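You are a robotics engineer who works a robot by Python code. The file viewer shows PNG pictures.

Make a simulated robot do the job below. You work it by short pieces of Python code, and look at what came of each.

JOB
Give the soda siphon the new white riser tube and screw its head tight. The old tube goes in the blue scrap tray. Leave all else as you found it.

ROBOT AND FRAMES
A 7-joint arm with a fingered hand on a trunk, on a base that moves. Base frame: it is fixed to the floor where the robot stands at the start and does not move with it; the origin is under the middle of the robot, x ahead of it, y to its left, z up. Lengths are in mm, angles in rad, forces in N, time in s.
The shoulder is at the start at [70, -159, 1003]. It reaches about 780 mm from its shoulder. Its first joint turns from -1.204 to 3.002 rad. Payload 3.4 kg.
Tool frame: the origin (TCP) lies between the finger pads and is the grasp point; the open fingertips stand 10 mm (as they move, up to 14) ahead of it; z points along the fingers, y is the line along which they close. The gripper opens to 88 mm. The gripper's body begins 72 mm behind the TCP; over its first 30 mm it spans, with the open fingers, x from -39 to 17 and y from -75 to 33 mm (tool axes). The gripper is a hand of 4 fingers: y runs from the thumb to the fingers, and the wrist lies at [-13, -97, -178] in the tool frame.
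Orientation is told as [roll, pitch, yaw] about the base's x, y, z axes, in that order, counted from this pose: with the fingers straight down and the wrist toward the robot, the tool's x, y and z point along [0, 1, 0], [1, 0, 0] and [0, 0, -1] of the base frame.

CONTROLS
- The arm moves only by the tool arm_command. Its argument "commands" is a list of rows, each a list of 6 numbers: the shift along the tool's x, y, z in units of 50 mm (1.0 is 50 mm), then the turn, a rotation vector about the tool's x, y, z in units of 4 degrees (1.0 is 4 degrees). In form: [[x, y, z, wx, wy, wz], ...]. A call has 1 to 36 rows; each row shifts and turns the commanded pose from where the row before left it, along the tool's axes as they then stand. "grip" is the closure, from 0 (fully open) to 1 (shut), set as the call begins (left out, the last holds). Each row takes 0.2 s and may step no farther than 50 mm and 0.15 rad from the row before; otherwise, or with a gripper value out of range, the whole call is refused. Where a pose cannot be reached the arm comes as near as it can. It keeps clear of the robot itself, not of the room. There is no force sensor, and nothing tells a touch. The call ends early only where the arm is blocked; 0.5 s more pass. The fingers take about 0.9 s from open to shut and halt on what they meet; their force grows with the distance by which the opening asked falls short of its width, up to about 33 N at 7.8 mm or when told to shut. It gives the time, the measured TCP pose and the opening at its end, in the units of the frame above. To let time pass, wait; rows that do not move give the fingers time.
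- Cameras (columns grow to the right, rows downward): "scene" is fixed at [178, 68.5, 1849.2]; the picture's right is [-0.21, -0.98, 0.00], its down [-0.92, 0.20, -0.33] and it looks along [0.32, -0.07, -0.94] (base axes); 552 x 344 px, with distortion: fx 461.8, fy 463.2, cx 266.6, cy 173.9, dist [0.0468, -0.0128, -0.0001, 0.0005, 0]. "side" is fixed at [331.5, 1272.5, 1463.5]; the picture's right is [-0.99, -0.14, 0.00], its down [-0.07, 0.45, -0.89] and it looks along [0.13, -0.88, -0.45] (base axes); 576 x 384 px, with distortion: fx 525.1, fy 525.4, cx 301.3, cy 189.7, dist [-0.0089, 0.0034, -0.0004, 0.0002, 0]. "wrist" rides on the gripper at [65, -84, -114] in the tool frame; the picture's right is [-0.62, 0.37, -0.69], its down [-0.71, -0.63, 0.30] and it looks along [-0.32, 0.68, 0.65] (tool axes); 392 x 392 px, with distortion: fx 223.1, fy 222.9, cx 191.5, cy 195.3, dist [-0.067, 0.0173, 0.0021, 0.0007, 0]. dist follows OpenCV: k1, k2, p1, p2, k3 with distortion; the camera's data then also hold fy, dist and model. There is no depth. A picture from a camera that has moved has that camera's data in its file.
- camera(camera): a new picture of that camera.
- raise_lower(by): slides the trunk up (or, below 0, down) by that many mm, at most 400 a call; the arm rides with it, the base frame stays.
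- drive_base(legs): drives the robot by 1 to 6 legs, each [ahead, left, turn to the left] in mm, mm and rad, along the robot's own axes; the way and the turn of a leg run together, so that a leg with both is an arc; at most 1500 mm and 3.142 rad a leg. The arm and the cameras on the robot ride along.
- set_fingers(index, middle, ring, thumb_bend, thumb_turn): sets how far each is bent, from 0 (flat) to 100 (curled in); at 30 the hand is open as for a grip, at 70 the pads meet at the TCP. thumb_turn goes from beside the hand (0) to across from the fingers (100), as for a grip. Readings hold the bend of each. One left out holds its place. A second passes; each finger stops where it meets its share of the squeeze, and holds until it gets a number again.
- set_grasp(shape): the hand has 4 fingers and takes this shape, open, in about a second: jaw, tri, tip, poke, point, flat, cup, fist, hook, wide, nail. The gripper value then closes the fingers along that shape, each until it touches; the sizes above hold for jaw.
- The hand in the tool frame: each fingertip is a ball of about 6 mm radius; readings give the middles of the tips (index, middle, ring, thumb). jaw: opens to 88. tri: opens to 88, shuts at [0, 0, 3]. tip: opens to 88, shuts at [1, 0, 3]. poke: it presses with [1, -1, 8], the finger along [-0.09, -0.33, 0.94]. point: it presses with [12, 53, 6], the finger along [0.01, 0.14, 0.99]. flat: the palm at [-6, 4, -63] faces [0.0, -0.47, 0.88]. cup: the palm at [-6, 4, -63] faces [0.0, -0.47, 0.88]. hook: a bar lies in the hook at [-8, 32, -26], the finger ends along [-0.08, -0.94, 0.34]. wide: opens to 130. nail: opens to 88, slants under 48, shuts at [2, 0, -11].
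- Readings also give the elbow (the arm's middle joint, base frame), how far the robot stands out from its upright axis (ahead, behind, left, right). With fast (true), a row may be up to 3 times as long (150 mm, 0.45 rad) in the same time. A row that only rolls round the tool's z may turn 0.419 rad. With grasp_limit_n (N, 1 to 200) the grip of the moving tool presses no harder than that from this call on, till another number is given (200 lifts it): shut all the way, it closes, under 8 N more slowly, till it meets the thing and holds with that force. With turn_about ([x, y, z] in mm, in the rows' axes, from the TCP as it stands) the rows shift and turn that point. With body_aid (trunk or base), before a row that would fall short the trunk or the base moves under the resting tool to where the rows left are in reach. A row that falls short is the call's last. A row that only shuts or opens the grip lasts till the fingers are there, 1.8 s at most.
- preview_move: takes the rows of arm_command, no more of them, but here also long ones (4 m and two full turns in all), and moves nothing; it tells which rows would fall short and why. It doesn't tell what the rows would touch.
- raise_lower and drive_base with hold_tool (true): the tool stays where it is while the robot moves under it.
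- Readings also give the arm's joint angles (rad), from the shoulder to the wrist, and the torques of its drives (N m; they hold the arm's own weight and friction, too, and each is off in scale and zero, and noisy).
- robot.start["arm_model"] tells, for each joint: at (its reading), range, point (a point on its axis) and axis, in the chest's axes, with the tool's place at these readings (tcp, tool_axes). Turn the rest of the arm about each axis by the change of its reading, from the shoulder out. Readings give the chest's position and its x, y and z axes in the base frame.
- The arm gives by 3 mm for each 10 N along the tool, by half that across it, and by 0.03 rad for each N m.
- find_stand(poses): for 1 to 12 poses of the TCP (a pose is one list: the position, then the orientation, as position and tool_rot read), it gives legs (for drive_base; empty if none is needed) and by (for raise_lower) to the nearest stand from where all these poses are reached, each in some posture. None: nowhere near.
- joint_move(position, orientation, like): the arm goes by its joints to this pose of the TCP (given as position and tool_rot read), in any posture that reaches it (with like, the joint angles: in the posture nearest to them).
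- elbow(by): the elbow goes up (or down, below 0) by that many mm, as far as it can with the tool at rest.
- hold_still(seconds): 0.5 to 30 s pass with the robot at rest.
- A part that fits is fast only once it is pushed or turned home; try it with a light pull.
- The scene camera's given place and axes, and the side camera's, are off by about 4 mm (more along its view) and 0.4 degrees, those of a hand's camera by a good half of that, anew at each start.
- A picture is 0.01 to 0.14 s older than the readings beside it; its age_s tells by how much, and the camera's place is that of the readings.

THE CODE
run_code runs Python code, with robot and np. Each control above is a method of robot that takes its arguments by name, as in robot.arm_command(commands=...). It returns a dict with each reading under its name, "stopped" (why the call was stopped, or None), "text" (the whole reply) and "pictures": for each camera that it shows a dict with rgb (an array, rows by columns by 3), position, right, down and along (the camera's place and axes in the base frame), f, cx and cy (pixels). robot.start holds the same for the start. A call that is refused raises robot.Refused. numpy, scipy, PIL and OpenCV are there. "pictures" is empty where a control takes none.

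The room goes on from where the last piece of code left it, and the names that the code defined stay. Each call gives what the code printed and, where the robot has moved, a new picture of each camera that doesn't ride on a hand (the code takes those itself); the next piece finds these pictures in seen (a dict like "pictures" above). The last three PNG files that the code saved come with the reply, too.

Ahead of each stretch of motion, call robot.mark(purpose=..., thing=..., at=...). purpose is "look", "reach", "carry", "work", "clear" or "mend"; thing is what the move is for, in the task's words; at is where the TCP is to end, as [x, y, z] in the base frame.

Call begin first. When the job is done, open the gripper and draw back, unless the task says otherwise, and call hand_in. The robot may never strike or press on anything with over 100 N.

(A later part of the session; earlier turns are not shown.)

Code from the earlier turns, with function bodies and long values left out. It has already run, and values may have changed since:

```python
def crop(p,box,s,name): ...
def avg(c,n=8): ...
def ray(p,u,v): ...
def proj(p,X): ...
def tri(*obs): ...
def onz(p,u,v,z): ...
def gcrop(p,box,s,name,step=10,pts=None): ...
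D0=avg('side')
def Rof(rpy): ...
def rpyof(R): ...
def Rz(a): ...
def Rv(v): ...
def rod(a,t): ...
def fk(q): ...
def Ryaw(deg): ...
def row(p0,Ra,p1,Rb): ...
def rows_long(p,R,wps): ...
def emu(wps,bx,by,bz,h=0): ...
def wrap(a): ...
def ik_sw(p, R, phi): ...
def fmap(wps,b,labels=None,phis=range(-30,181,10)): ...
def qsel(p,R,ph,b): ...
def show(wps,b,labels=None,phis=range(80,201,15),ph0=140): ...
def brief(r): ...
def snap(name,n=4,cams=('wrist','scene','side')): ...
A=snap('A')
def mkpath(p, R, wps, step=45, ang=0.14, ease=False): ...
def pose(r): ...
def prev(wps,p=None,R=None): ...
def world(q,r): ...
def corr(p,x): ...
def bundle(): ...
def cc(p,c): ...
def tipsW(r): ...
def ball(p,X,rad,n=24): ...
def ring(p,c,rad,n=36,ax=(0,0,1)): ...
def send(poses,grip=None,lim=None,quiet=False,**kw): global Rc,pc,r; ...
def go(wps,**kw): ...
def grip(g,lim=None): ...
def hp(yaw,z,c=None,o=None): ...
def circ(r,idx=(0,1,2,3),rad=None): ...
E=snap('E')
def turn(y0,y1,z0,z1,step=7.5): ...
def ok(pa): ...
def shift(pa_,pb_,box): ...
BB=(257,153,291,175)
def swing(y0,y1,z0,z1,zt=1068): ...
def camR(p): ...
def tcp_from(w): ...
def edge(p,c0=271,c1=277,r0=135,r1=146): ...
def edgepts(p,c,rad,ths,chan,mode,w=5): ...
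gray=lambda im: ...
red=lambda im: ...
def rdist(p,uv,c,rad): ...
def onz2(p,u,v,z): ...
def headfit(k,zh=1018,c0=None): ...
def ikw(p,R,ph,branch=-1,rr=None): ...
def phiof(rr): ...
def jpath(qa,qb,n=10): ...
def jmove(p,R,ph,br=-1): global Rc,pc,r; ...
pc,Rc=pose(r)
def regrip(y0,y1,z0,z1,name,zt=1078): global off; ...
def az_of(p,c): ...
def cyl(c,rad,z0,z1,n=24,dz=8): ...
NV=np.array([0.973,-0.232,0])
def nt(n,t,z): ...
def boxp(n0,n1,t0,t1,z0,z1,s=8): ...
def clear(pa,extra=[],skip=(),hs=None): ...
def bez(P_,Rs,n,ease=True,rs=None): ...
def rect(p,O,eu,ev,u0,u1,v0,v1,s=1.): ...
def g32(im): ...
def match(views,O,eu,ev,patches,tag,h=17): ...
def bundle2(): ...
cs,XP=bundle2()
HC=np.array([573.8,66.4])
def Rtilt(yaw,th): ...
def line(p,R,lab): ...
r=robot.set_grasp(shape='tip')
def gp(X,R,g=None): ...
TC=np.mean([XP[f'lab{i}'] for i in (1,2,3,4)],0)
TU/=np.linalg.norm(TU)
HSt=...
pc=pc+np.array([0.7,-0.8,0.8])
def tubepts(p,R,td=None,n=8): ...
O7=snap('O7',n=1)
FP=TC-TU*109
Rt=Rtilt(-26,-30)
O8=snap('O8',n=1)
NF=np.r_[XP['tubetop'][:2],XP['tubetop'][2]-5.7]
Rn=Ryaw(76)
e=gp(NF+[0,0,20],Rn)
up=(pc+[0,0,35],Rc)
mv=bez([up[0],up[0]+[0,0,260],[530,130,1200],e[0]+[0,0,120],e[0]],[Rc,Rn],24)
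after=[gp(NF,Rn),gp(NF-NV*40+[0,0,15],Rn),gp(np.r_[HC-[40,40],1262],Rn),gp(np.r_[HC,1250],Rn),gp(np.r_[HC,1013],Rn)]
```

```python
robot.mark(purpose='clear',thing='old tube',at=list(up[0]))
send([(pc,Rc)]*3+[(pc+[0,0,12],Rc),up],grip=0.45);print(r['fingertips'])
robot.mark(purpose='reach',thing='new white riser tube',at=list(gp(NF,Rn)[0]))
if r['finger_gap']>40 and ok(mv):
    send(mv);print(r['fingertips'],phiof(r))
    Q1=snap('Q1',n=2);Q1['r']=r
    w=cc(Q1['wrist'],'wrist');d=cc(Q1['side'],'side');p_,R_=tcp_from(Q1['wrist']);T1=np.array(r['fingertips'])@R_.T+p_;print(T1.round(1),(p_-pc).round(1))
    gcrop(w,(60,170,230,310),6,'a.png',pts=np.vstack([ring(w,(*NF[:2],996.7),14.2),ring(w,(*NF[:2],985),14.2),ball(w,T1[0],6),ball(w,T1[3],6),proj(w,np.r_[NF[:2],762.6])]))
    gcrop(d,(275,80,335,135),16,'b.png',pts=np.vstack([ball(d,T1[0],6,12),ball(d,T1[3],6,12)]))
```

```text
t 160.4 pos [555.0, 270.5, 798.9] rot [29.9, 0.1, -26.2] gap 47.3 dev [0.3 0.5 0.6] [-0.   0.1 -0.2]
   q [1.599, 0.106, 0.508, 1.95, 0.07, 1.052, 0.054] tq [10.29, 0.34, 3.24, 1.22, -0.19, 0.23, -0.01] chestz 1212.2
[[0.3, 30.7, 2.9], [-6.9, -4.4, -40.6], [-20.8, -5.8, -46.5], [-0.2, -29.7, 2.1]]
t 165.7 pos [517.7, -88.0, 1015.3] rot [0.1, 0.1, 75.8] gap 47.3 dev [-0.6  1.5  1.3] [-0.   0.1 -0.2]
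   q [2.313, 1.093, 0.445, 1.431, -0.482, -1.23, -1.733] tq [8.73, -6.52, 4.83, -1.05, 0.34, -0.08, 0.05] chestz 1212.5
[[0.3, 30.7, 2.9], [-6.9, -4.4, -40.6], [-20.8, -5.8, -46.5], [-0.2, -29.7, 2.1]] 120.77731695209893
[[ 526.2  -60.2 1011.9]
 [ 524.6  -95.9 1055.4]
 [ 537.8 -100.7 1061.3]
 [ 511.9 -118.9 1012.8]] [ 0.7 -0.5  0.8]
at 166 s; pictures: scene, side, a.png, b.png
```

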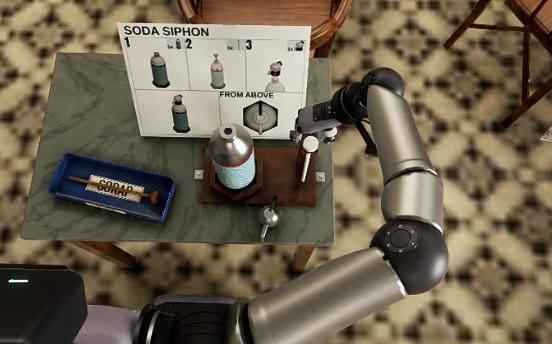

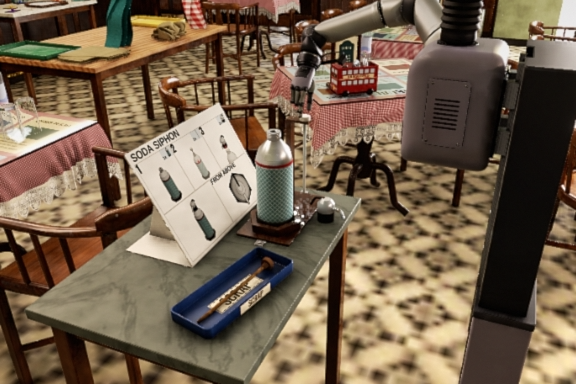

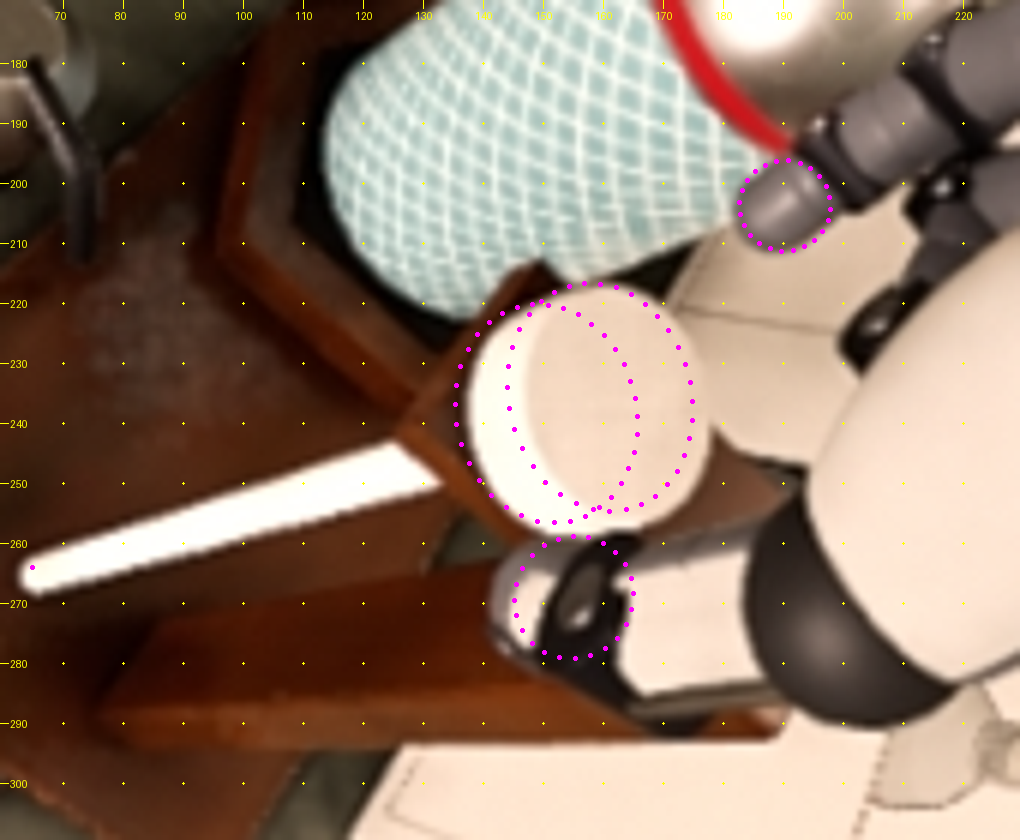

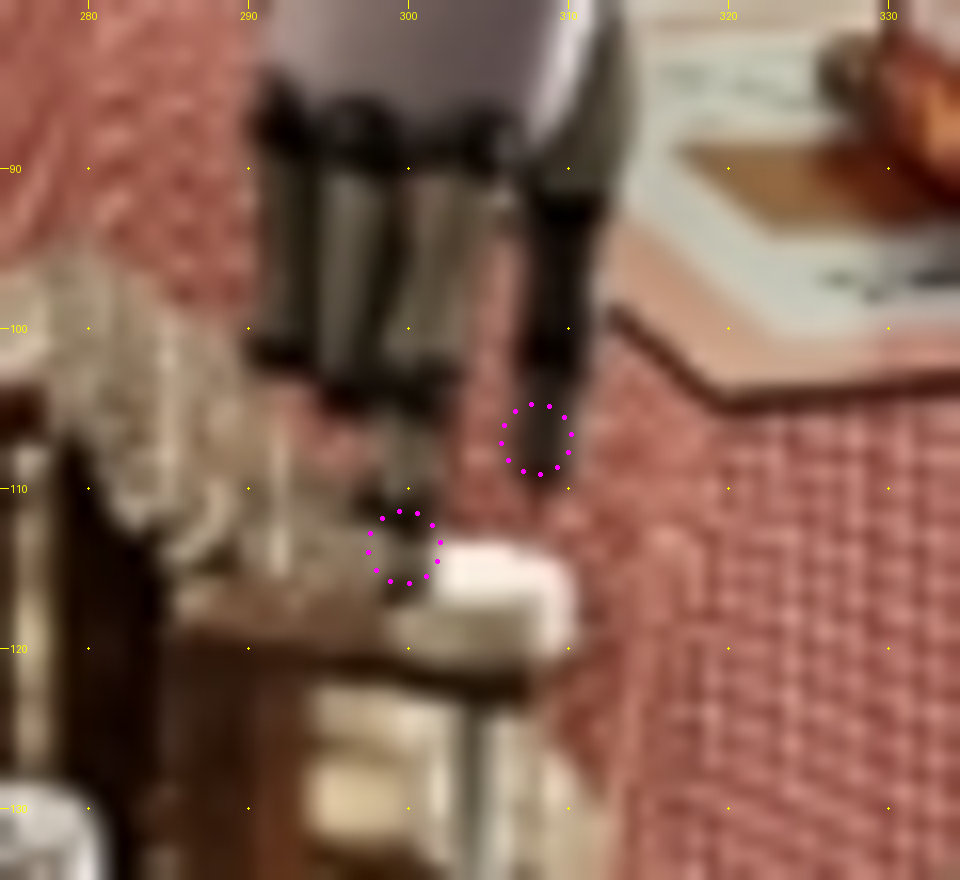

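```python
def gam(p,g=0.55):
    q=dict(p);q['rgb']=(255*(p['rgb']/255.)**g).astype(np.uint8);return q
w=cc(avg('wrist',6),'wrist')
gcrop(gam(w),(110,200,200,275),11,'a.png');gcrop(gam(A['wrist']),(50,180,125,250),13,'b.png');gcrop(gam(E['wrist']),(180,120,245,180),14,'c.png')
for z in (996,997,998):
    X=onz2(w,162.7,237.7,z);print(X.round(1),(R_.T@(X-p_)).round(1))
print(tri((w,162.7,237.7),(cs['S'],310.2,143.2),(cs['D'],304.5,115.5)))
```

```text
[520.8 -89.7 996. ] [-1.7  0.8 18.8]
[520.2 -90.2 997. ] [-1.2  0.1 17.8]
[519.6 -90.7 998. ] [-0.8 -0.5 16.8]
(array([518. , -89.8, 997.4]), [np.float64(1.9), np.float64(1.7), np.float64(0.4)])
at 166 s; pictures: a.png, b.png, c.png
```

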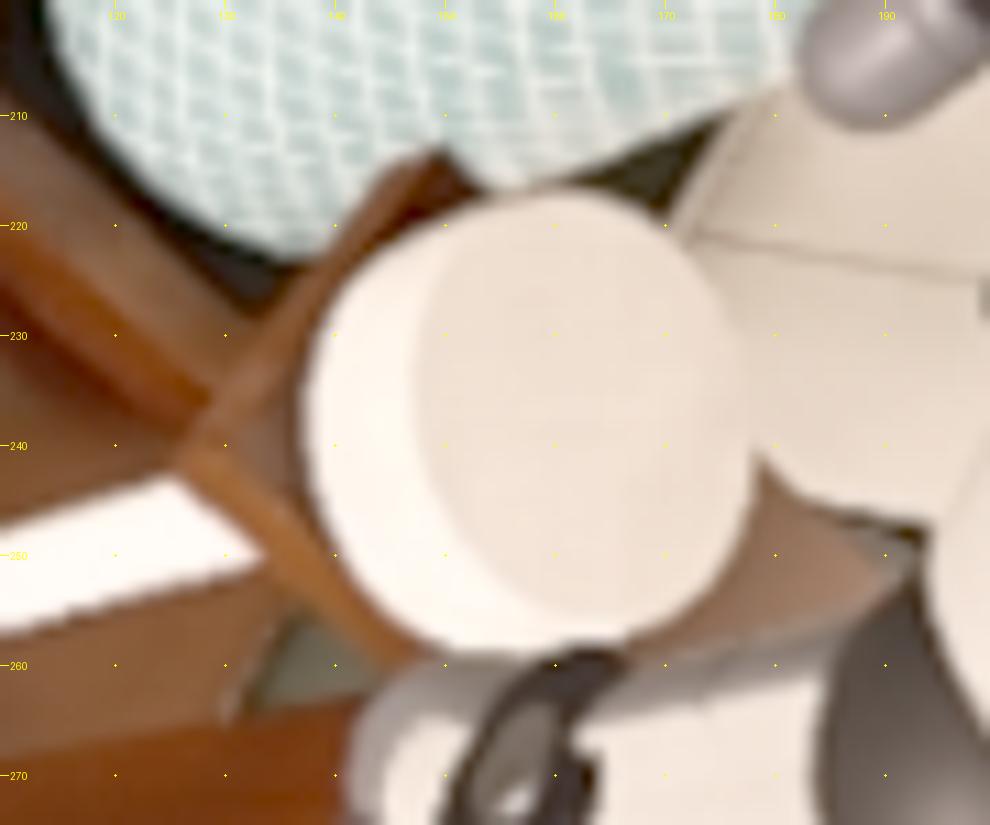

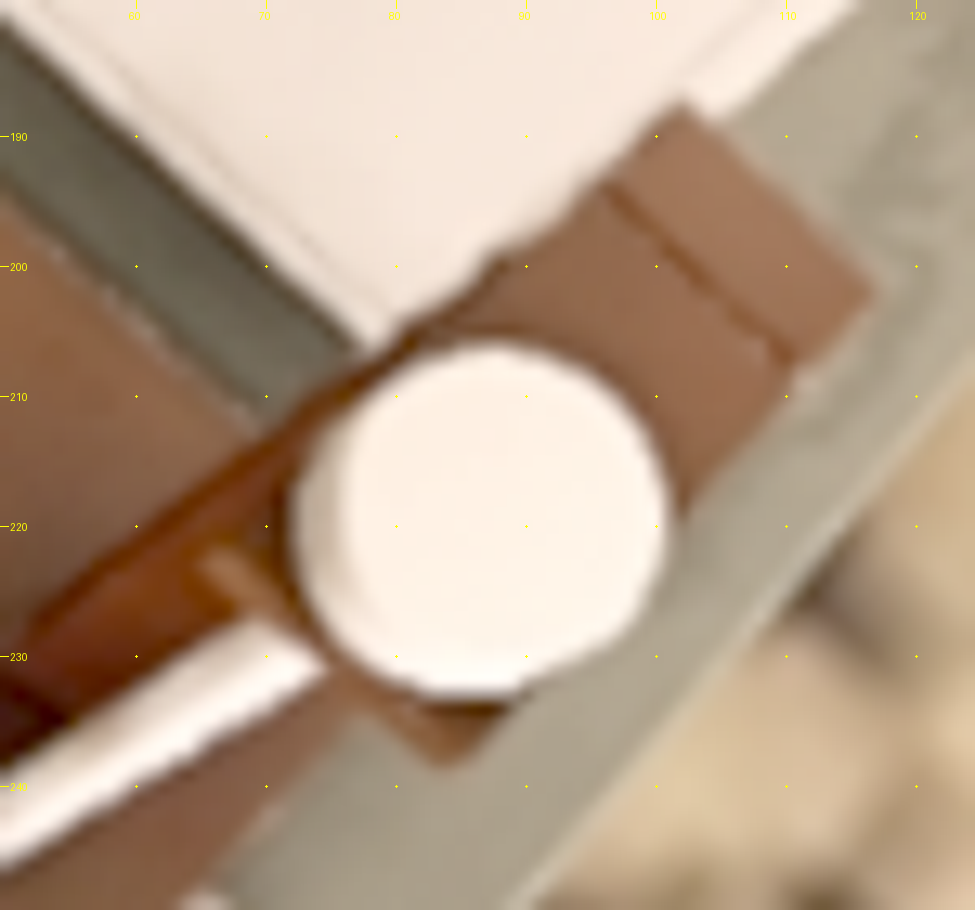

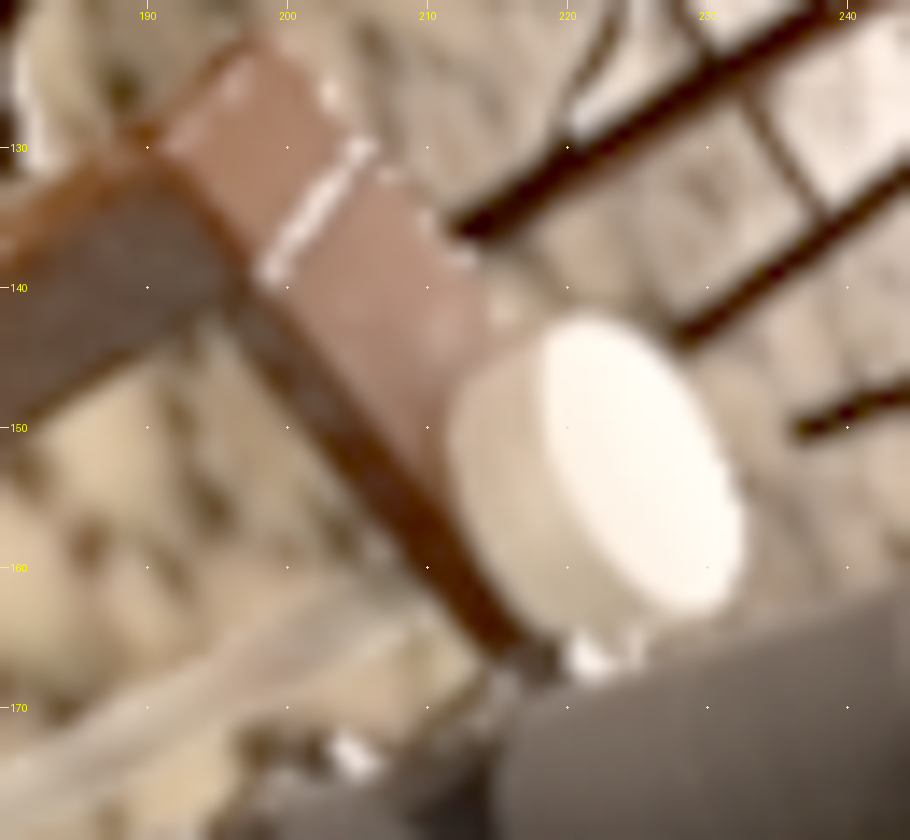

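```python
NF=np.array([519.7,-90.0,991.7])
pc=pc+np.array([0.6,-0.3,0.8])
robot.mark(purpose='reach',thing='new white riser tube',at=list(gp(NF,Rn)[0]))
send([gp(NF+[0,0,8],Rn),gp(NF,Rn)])
Q2=snap('Q2',n=1,cams=('wrist',));Q2['r']=r
p_,R_=tcp_from(Q2['wrist']);dv=p_-pc;print(dv.round(1))
if np.abs(dv).max()<2.2:
    grip(1);print(r['fingertips'],r['bend'])
Q3=snap('Q3',n=2);Q3['r']=r
w=cc(Q3['wrist'],'wrist');p_,R_=tcp_from(Q3['wrist']);T1=np.array(r['fingertips'])@R_.T+p_;print(T1.round(1))
gcrop(w,(60,170,230,310),6,'a.png',pts=np.vstack([ring(w,(*NF[:2],997.3),14.2),ball(w,T1[0],6),ball(w,T1[3],6),proj(w,np.r_[NF[:2],762.6])]))
gcrop(Q3['side'],(275,90,335,200),9,'b.png')
```

```text
t 166.6 pos [518.0, -89.6, 994.8] rot [0.1, 0.1, 75.7] gap 47.3 dev [-2.2  0.5  0.1] [-0.   0.1 -0.3]
   q [2.251, 1.084, 0.452, 1.415, -0.466, -1.197, -1.772] tq [8.25, -6.42, 4.9, -1.55, 0.43, -0.08, -0.04] chestz 1212.5
[-0.9 -0.4  0.3]
t 168.3 pos [518.4, -89.7, 995.3] rot [0.0, 0.1, 75.7] gap 21.3 dev [-1.8  0.4  0.6] [-0.1  0.  -0.3]
   q [2.251, 1.086, 0.452, 1.414, -0.466, -1.197, -1.772] tq [7.56, -6.17, 4.3, -1.26, 0.28, -0.33, 0.0] chestz 1212.5
[[0.3, 16.7, 3.6], [-6.8, -3.2, -43.1], [-21.6, -5.9, -48.0], [-0.6, -17.2, 2.5]] [60.0, 96.0, 97.0, 58.0, 100.0]
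[[ 523.5  -74.3  991.9]
 [ 525.5  -95.4 1038.6]
 [ 539.2 -101.6 1043.5]
 [ 516.  -107.4  993. ]]
at 168 s; pictures: scene, side, a.png, b.png
```

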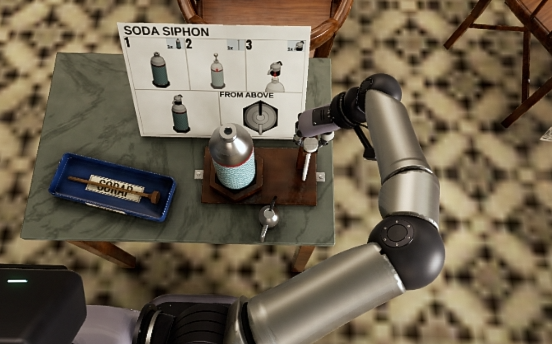

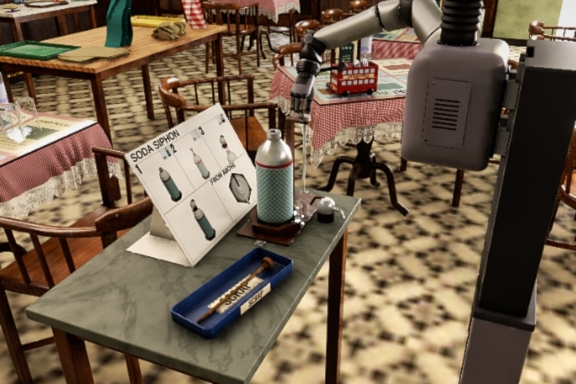

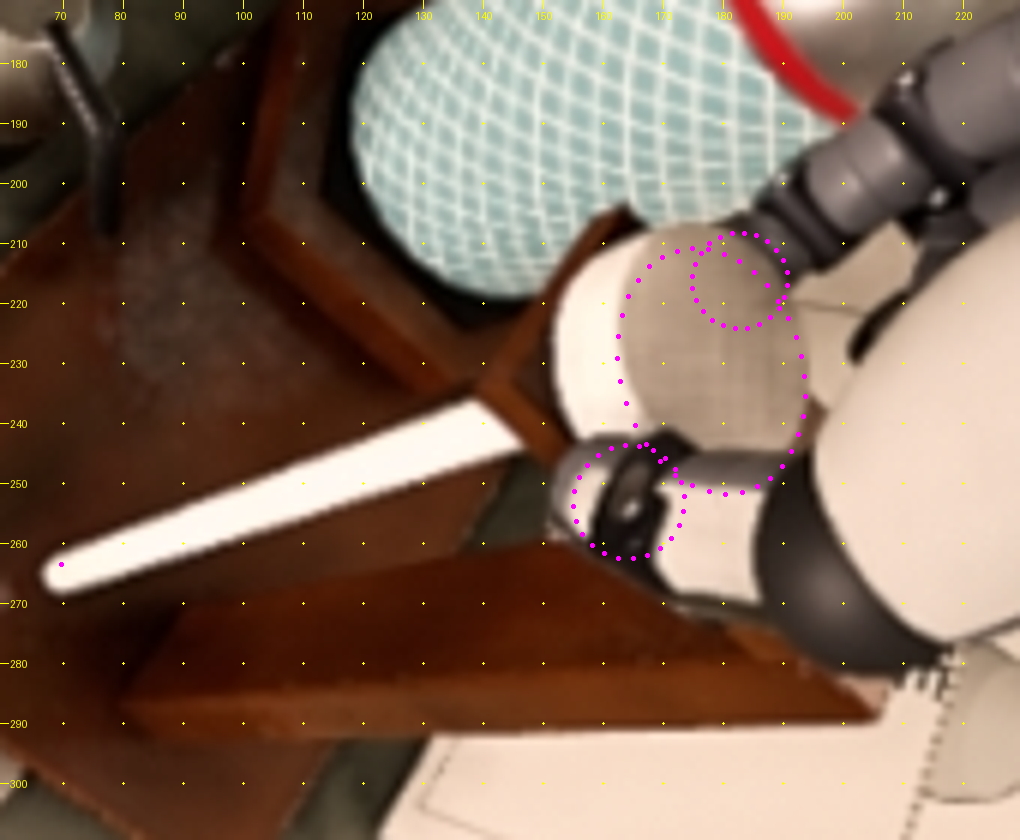

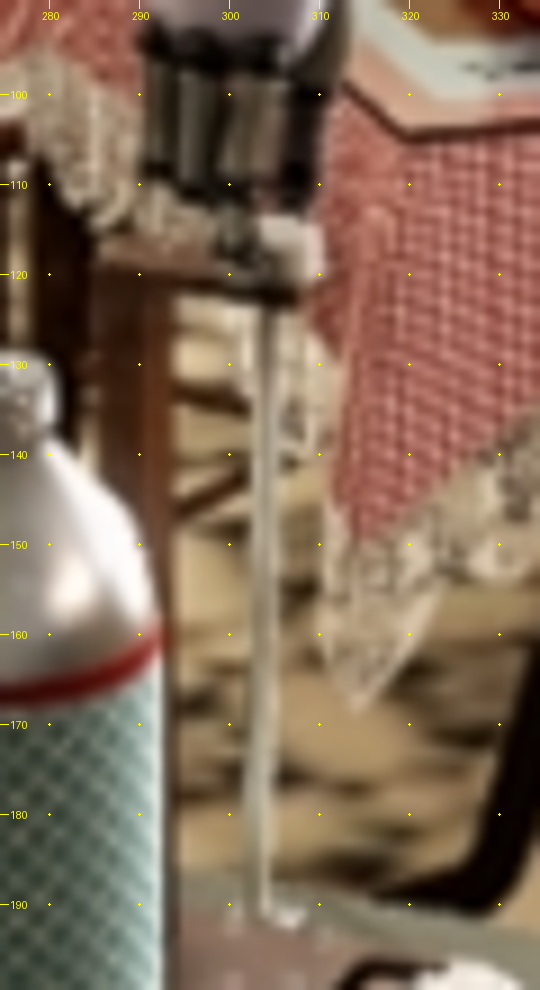

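```python
robot.mark(purpose='carry',thing='new white riser tube',at=list(gp(np.r_[HC,1013],Rn)[0]))
NF2=NF+np.array([-0.7,-0.5,0])
send([gp(NF2+[0,0,z],Rn) for z in (3,8,16,27,40)]);print(r['fingertips'])
Q4=snap('Q4',n=2);Q4['r']=r
gcrop(gam(Q4['wrist'],.8),(50,180,230,310),6,'a.png');gcrop(Q4['side'],(275,70,335,200),8,'b.png');gcrop(Q4['scene'],(280,105,345,190),12,'c.png')
```

```text
t 169.8 pos [519.3, -89.9, 1034.2] rot [0.0, 0.1, 75.7] gap 19.6 dev [-0.2  0.7 -0.5] [-0.1  0.  -0.3]
   q [2.365, 1.089, 0.438, 1.424, -0.482, -1.272, -1.709] tq [8.82, -7.14, 5.16, -1.73, 0.47, -0.19, 0.07] chestz 1212.5
[[0.3, 16.7, 3.6], [-7.2, -2.1, -48.2], [-20.6, -4.2, -54.8], [0.3, -17.3, 1.6]]
at 170 s; pictures: scene, side, a.png, b.png, c.png
```

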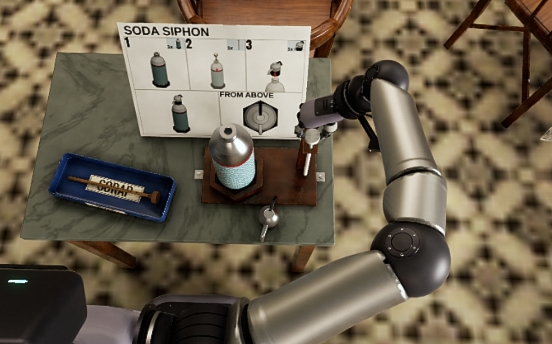

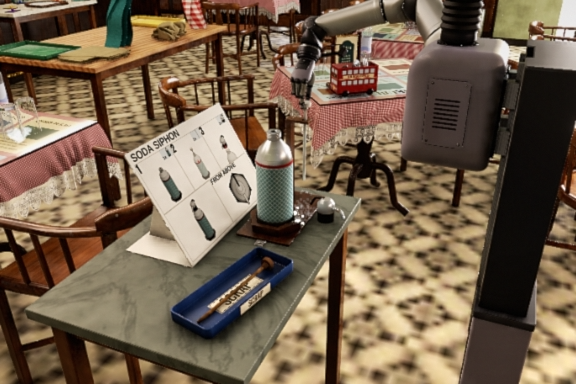

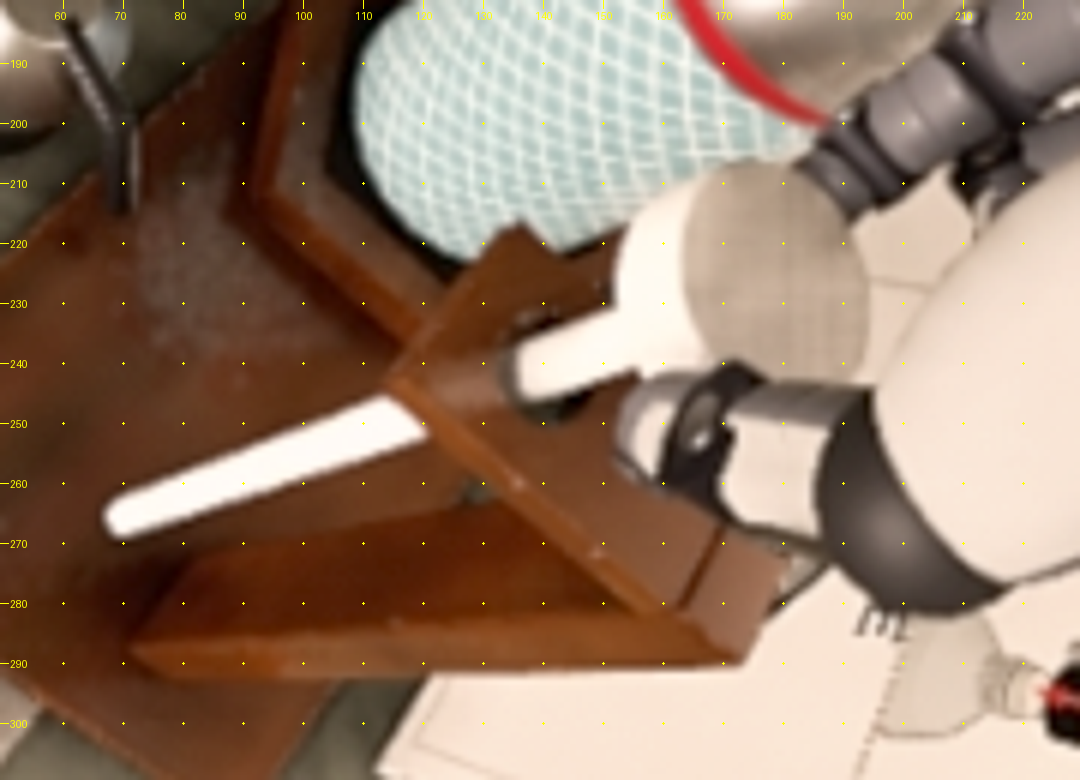

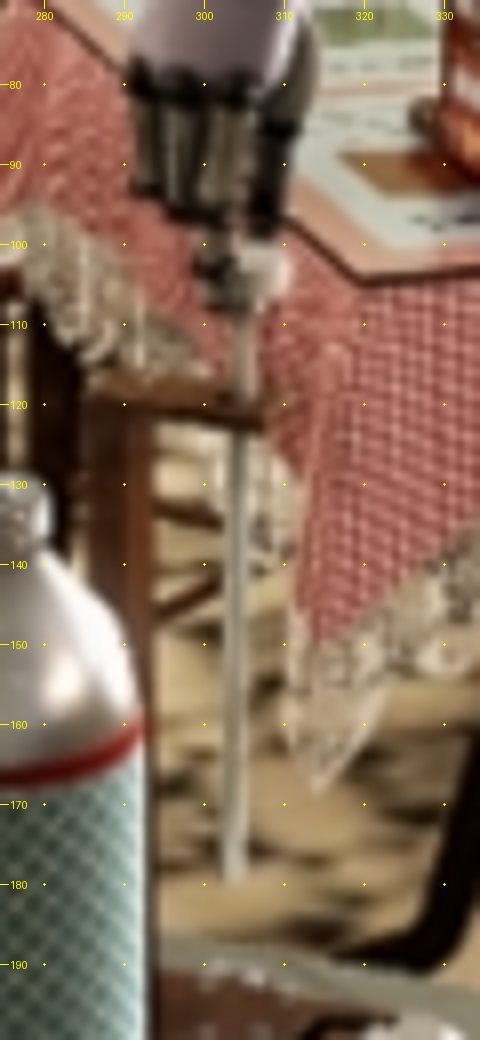

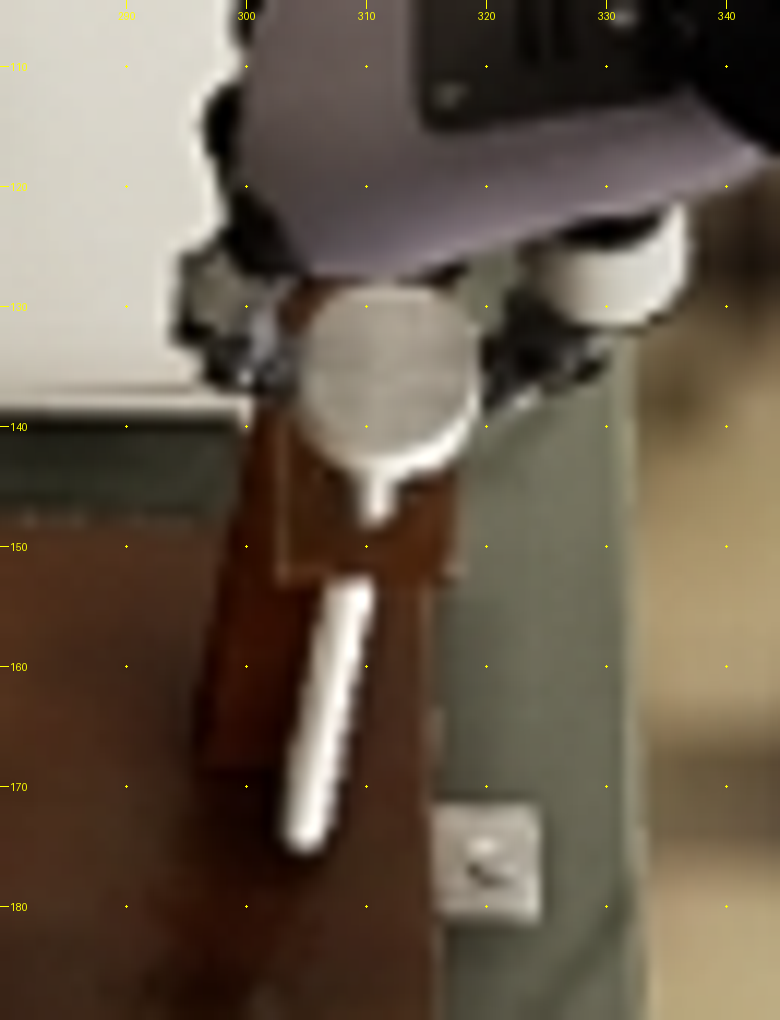

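```python
X,e_=tri((cc(Q4['scene'],'scene'),304.8,173.8),(cc(Q4['side'],'side'),303.6,179.3),(cc(Q4['wrist'],'wrist'),69.8,266));print(X,e_)
TIP=Rc.T@(X-pc);print('tip in tool',TIP.round(1))
pa=[gp(NF2+[0,0,z],Rn) for z in (60,85,112,140,168,195,220,240)]
e=gp(np.r_[HC,1006.7+13],Rn,TIP)
s0=pa[-1][0]
pa+=bez([s0,s0+[0,0,60],e[0]+[0,0,45],e[0]],[Rn,Rn],11)
print(np.array([p+R@TIP for p,R in pa[7:]]).round())
if ok(pa):
    send(pa);print(r['fingertips'],phiof(r))
    Q5=snap('Q5',n=4);Q5['r']=r
    w,s,d=[cc(Q5[c],c) for c in ('wrist','scene','side')]
    gcrop(w,(35,235,105,300),14,'a.png',pts=ring(w,(*HC,1006.7),7.5,12));gcrop(d,(255,105,295,145),20,'b.png',pts=ring(d,(*HC,1006.7),7.5,12));gcrop(s,(210,105,245,145),20,'c.png',pts=ring(s,(*HC,1006.7),7.5,12))
```

```text
[519.4 -93.7 803.1] [np.float64(0.6), np.float64(0.2), np.float64(0.6)]
tip in tool [ -0.7  -3.  231.6]
max step 24.2 0.0
[[ 519.  -94. 1003.]
 [ 520.  -92. 1013.]
 [ 523.  -84. 1026.]
 [ 527.  -70. 1037.]
 [ 534.  -51. 1045.]
 [ 541.  -29. 1049.]
 [ 549.   -6. 1051.]
 [ 557.   16. 1050.]
 [ 564.   36. 1046.]
 [ 569.   53. 1039.]
 [ 573.   63. 1030.]
 [ 574.   66. 1020.]]
t 174.2 pos [574.6, 71.4, 1251.3] rot [0.1, 0.1, 75.7] gap 19.7 dev [ 0.7  1.9 -0. ] [-0.   0.1 -0.3]
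   q [2.613, 0.679, 0.646, 1.396, -0.223, -1.389, -1.246] tq [8.85, -3.7, 4.38, -2.77, 0.43, 0.14, -0.03] chestz 1212.1
[[0.1, 18.1, 3.2], [-7.2, -2.1, -48.2], [-20.6, -4.2, -54.8], [0.8, -16.3, 2.1]] 124.15562264114556
at 174 s; pictures: scene, side, a.png, b.png, c.png
```

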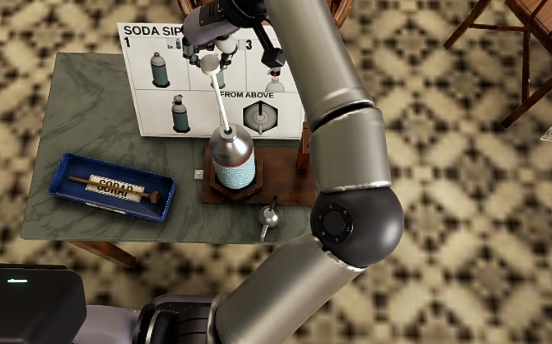

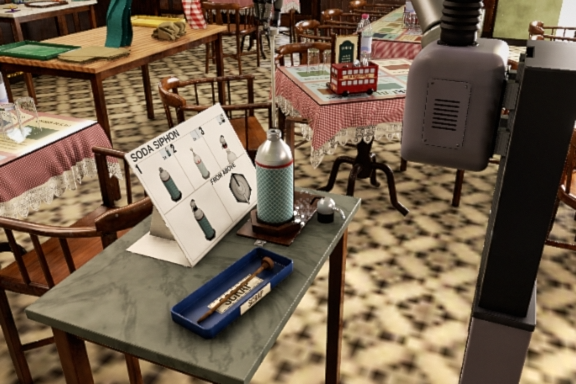

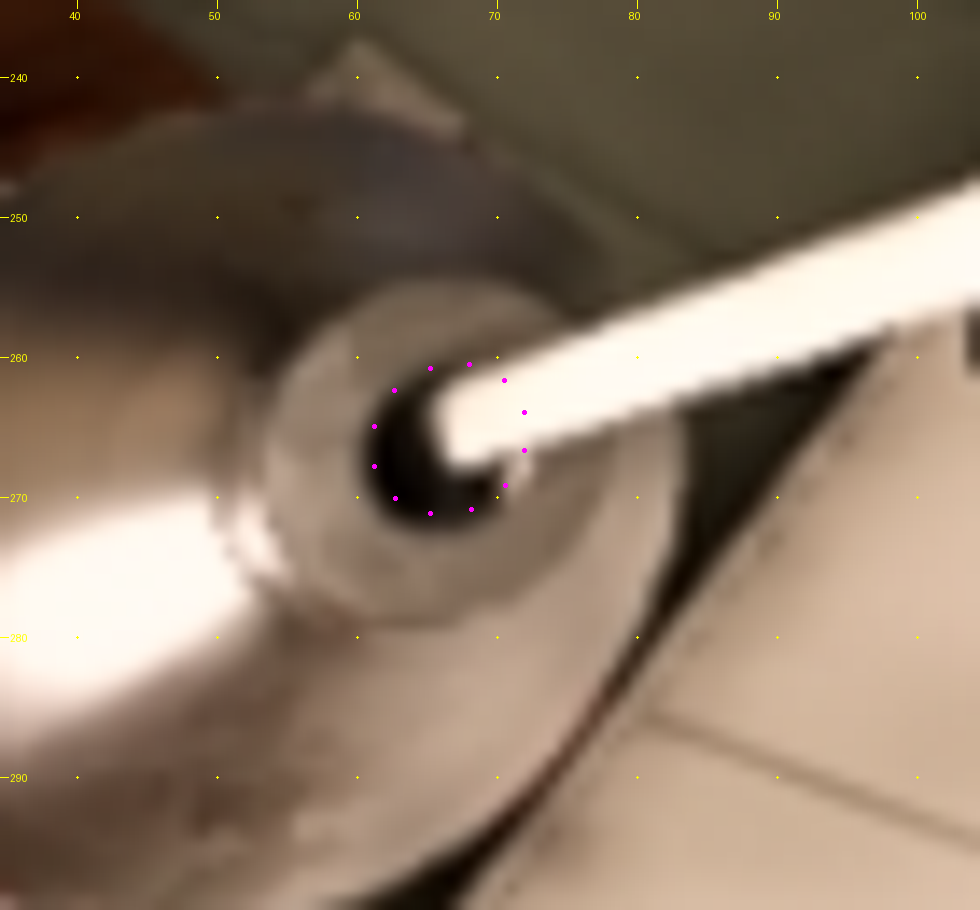

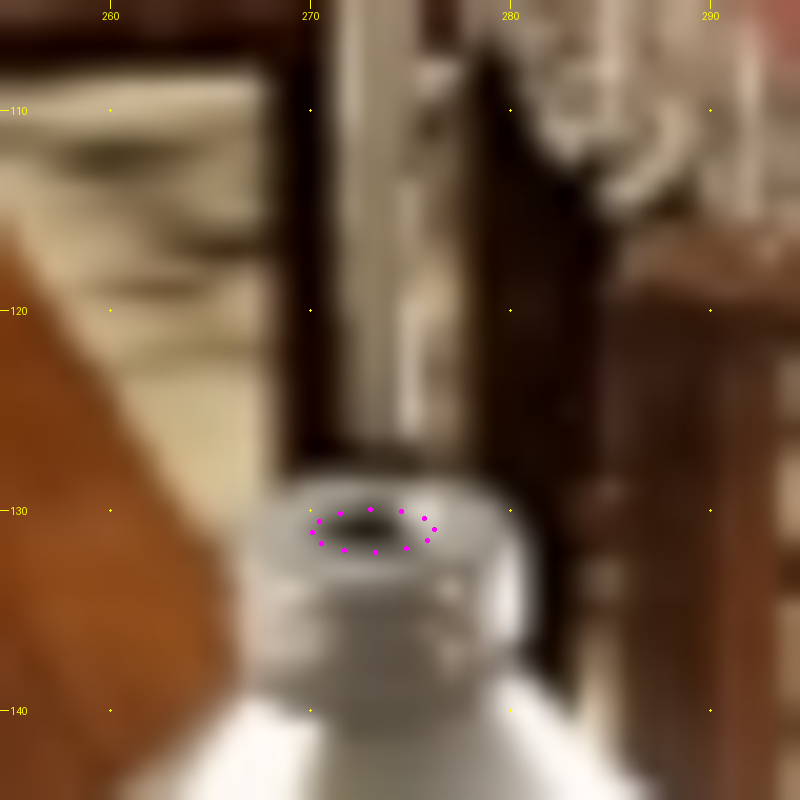

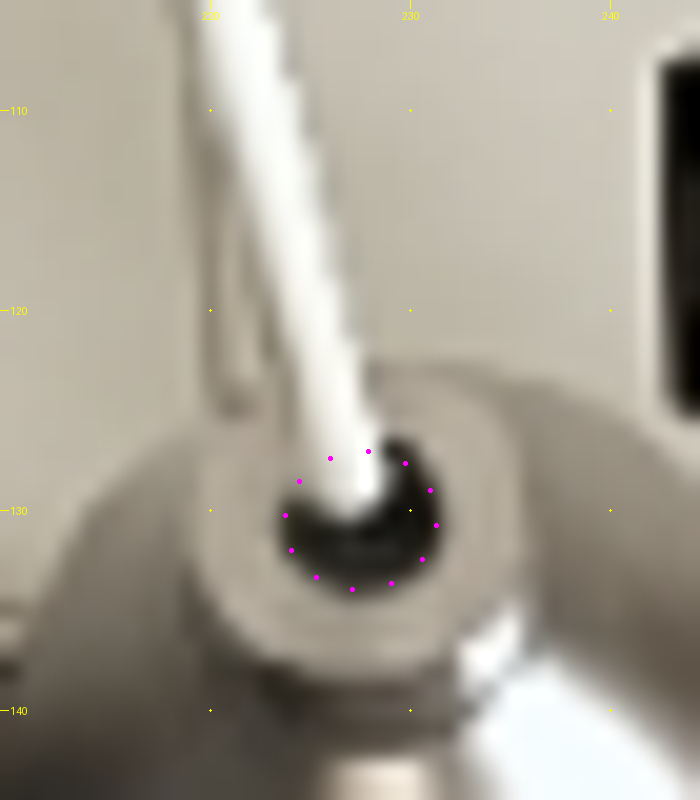

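```python
Xb,e1=tri((w,65.9,266.7),(d,273.1,130.9),(s,227.5,130.5));Xt,e2=tri((w,68.3,264.5),(d,273.6,126.2),(s,226.7,128.3));print(Xb,e1,Xt,e2,(Xt-Xb).round(1))
for z in (1019.5,):
    print(onz2(w,68.3,264.5,z)-onz2(w,65.9,266.7,1006.7),onz2(s,226.7,128.3,z)-onz2(s,227.5,130.5,1006.7))
p_,R_=tcp_from(Q5['wrist']);print(p_.round(1),pc.round(1))
```

```text
[ 573.8   65.7 1006.6] [np.float64(0.9), np.float64(0.3), np.float64(0.8)] [ 572.4   66.8 1019.5] [np.float64(0.5), np.float64(0.0), np.float64(0.5)] [-1.4  1.1 12.9]
[-1.35356997  1.53436673 12.8       ] [-1.05703631  0.68213096 12.8       ]
[ 573.7   68.  1251.8] [ 573.9   69.5 1251.3]
at 174 s; pictures: none, as the robot has not moved
```

```python
P0=pc.copy()
send([(P0+[1.3,-1.2,-z],Rn) for z in (3,8,14,22,34,48)])
Q6=snap('Q6',n=2);Q6['r']=r
w,s,d=[cc(Q6[c],c) for c in ('wrist','scene','side')]
gcrop(w,(35,195,215,310),6,'a.png');gcrop(s,(195,55,255,150),10,'b.png');print(r['fingertips'],shift(D0,Q6['side'],BB))
```

```text
t 176.1 pos [574.1, 69.1, 1203.3] rot [0.1, 0.1, 75.7] gap 20.1 dev [-1.1  0.8 -0. ] [-0.   0.1 -0.3]
   q [2.58, 0.728, 0.609, 1.506, -0.26, -1.272, -1.286] tq [9.12, -3.84, 4.68, -2.5, 0.41, 0.05, -0.04] chestz 1212.1
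[[0.1, 18.1, 3.2], [-7.2, -2.1, -48.2], [-20.6, -4.2, -54.8], [-0.2, -16.0, 3.0]] (0.33, -0.18, 0.942)
at 176 s; pictures: scene, side, a.png, b.png
```

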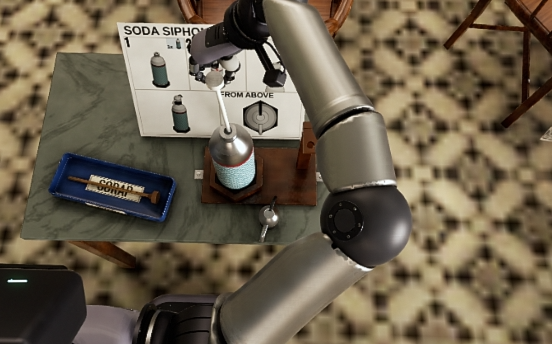

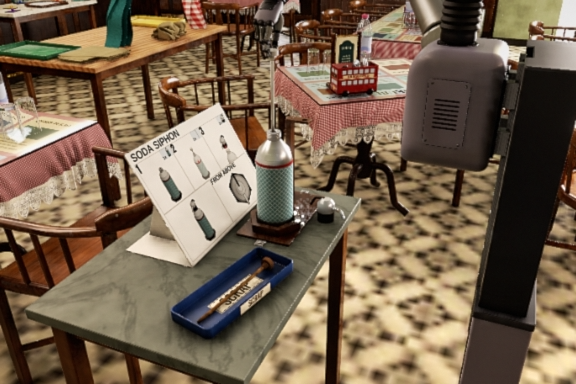

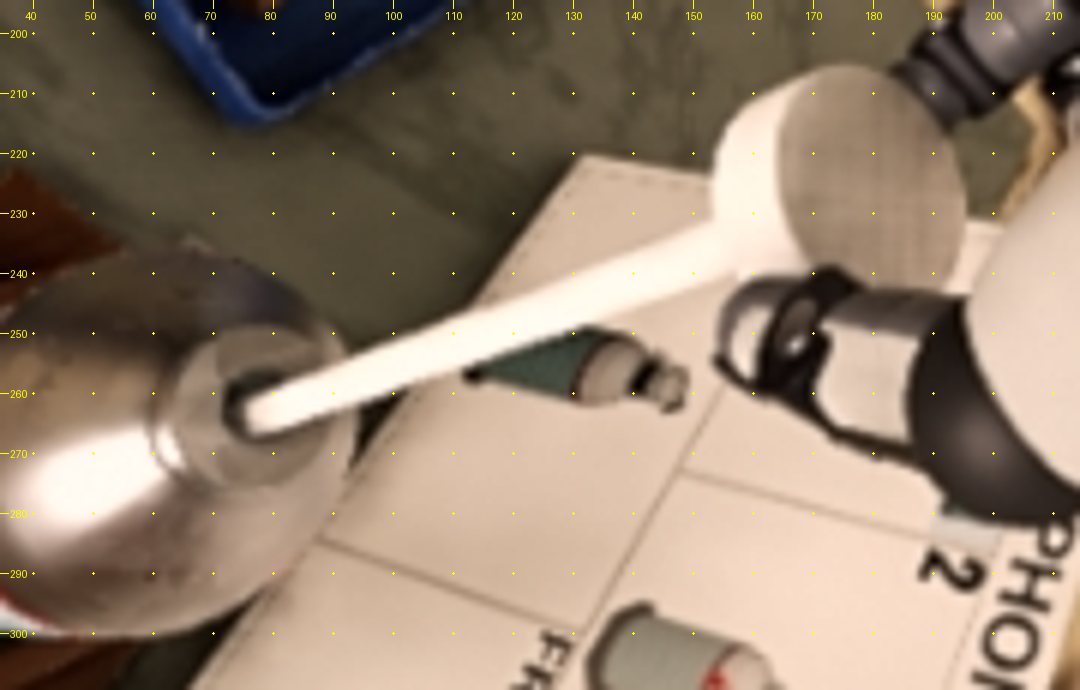

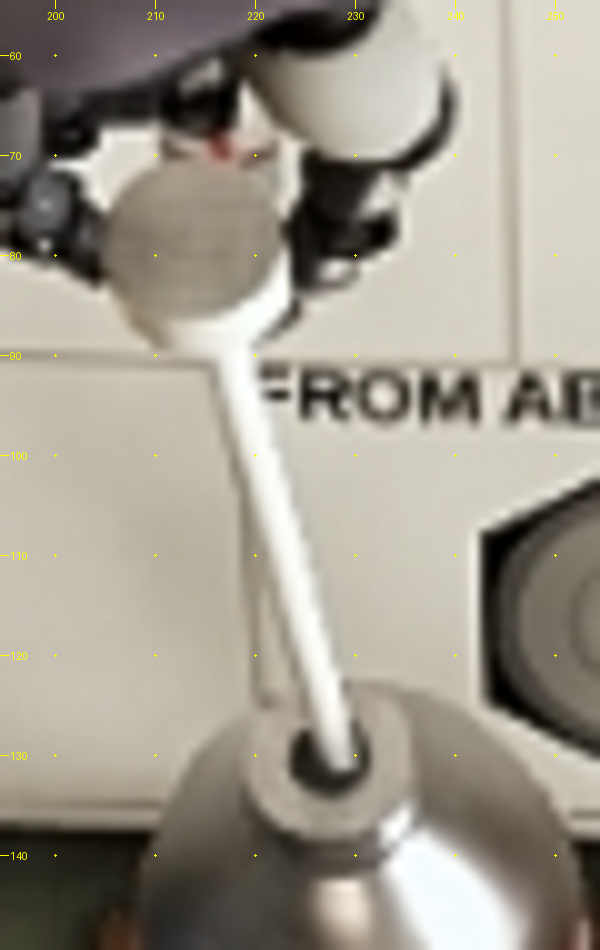

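```python
Xf,e1=tri((w,179.7,225),(s,213.7,78.3));print(Xf,e1,pc)
dxy=np.r_[HC-Xf[:2],0];P0=pc.copy();zend=pc[2]-(Xf[2]-1018.7);print(dxy,zend)
dxy=np.clip(dxy,-4,4)
zs=[1183,1158,1132,1106,1082,1060,1043,1031,1023,1018,zend]
send([(np.r_[(P0+dxy*min(1,(P0[2]-z)/160))[:2],z],Rn) for z in zs])
Q7=snap('Q7',n=2,cams=('wrist',));Q7['r']=r
send([(pc-[0,0,2.5],Rn)])
Q8=snap('Q8',n=2);Q8['r']=r
w=cc(Q8['wrist'],'wrist')
gcrop(w,(110,180,230,290),9,'a.png',pts=ring(w,(*HC,1018.7),14.2));gcrop(Q8['side'],(250,95,320,150),14,'b.png');print(r['fingertips'],shift(D0,Q8['side'],BB),shift(Q7['wrist'],Q8['wrist'],(55,225,95,285)))
```

```text
[ 573.2   71.4 1206.2] [np.float64(0.4), np.float64(0.4)] [ 575.18514786   68.27903905 1203.3       ]
[ 0.6 -5.   0. ] 1015.8000000000002
t 178.6 pos [576.1, 64.9, 1017.4] rot [0.1, 0.1, 75.7] gap 20.1 dev [0.3 0.6 1.6] [-0.   0.1 -0.3]
   q [2.255, 0.796, 0.534, 1.669, -0.351, -0.878, -1.496] tq [9.2, -3.1, 4.29, -1.31, 0.21, 0.11, -0.07] chestz 1212.1
t 179.0 pos [576.1, 65.5, 1016.9] rot [0.0, 0.1, 75.7] gap 20.2 dev [0.3 1.2 3.6] [-0.1  0.  -0.3]
   q [2.253, 0.798, 0.534, 1.669, -0.351, -0.874, -1.499] tq [7.19, -3.24, 2.82, -0.88, -0.19, 0.0, -0.08] chestz 1211.1
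[[0.1, 18.1, 3.2], [-7.2, -2.1, -48.2], [-20.6, -4.2, -54.8], [-1.1, -15.5, 2.5]] (0.34, -0.17, 0.945) (0.32, 0.02, 0.998)
at 179 s; pictures: scene, side, a.png, b.png
```

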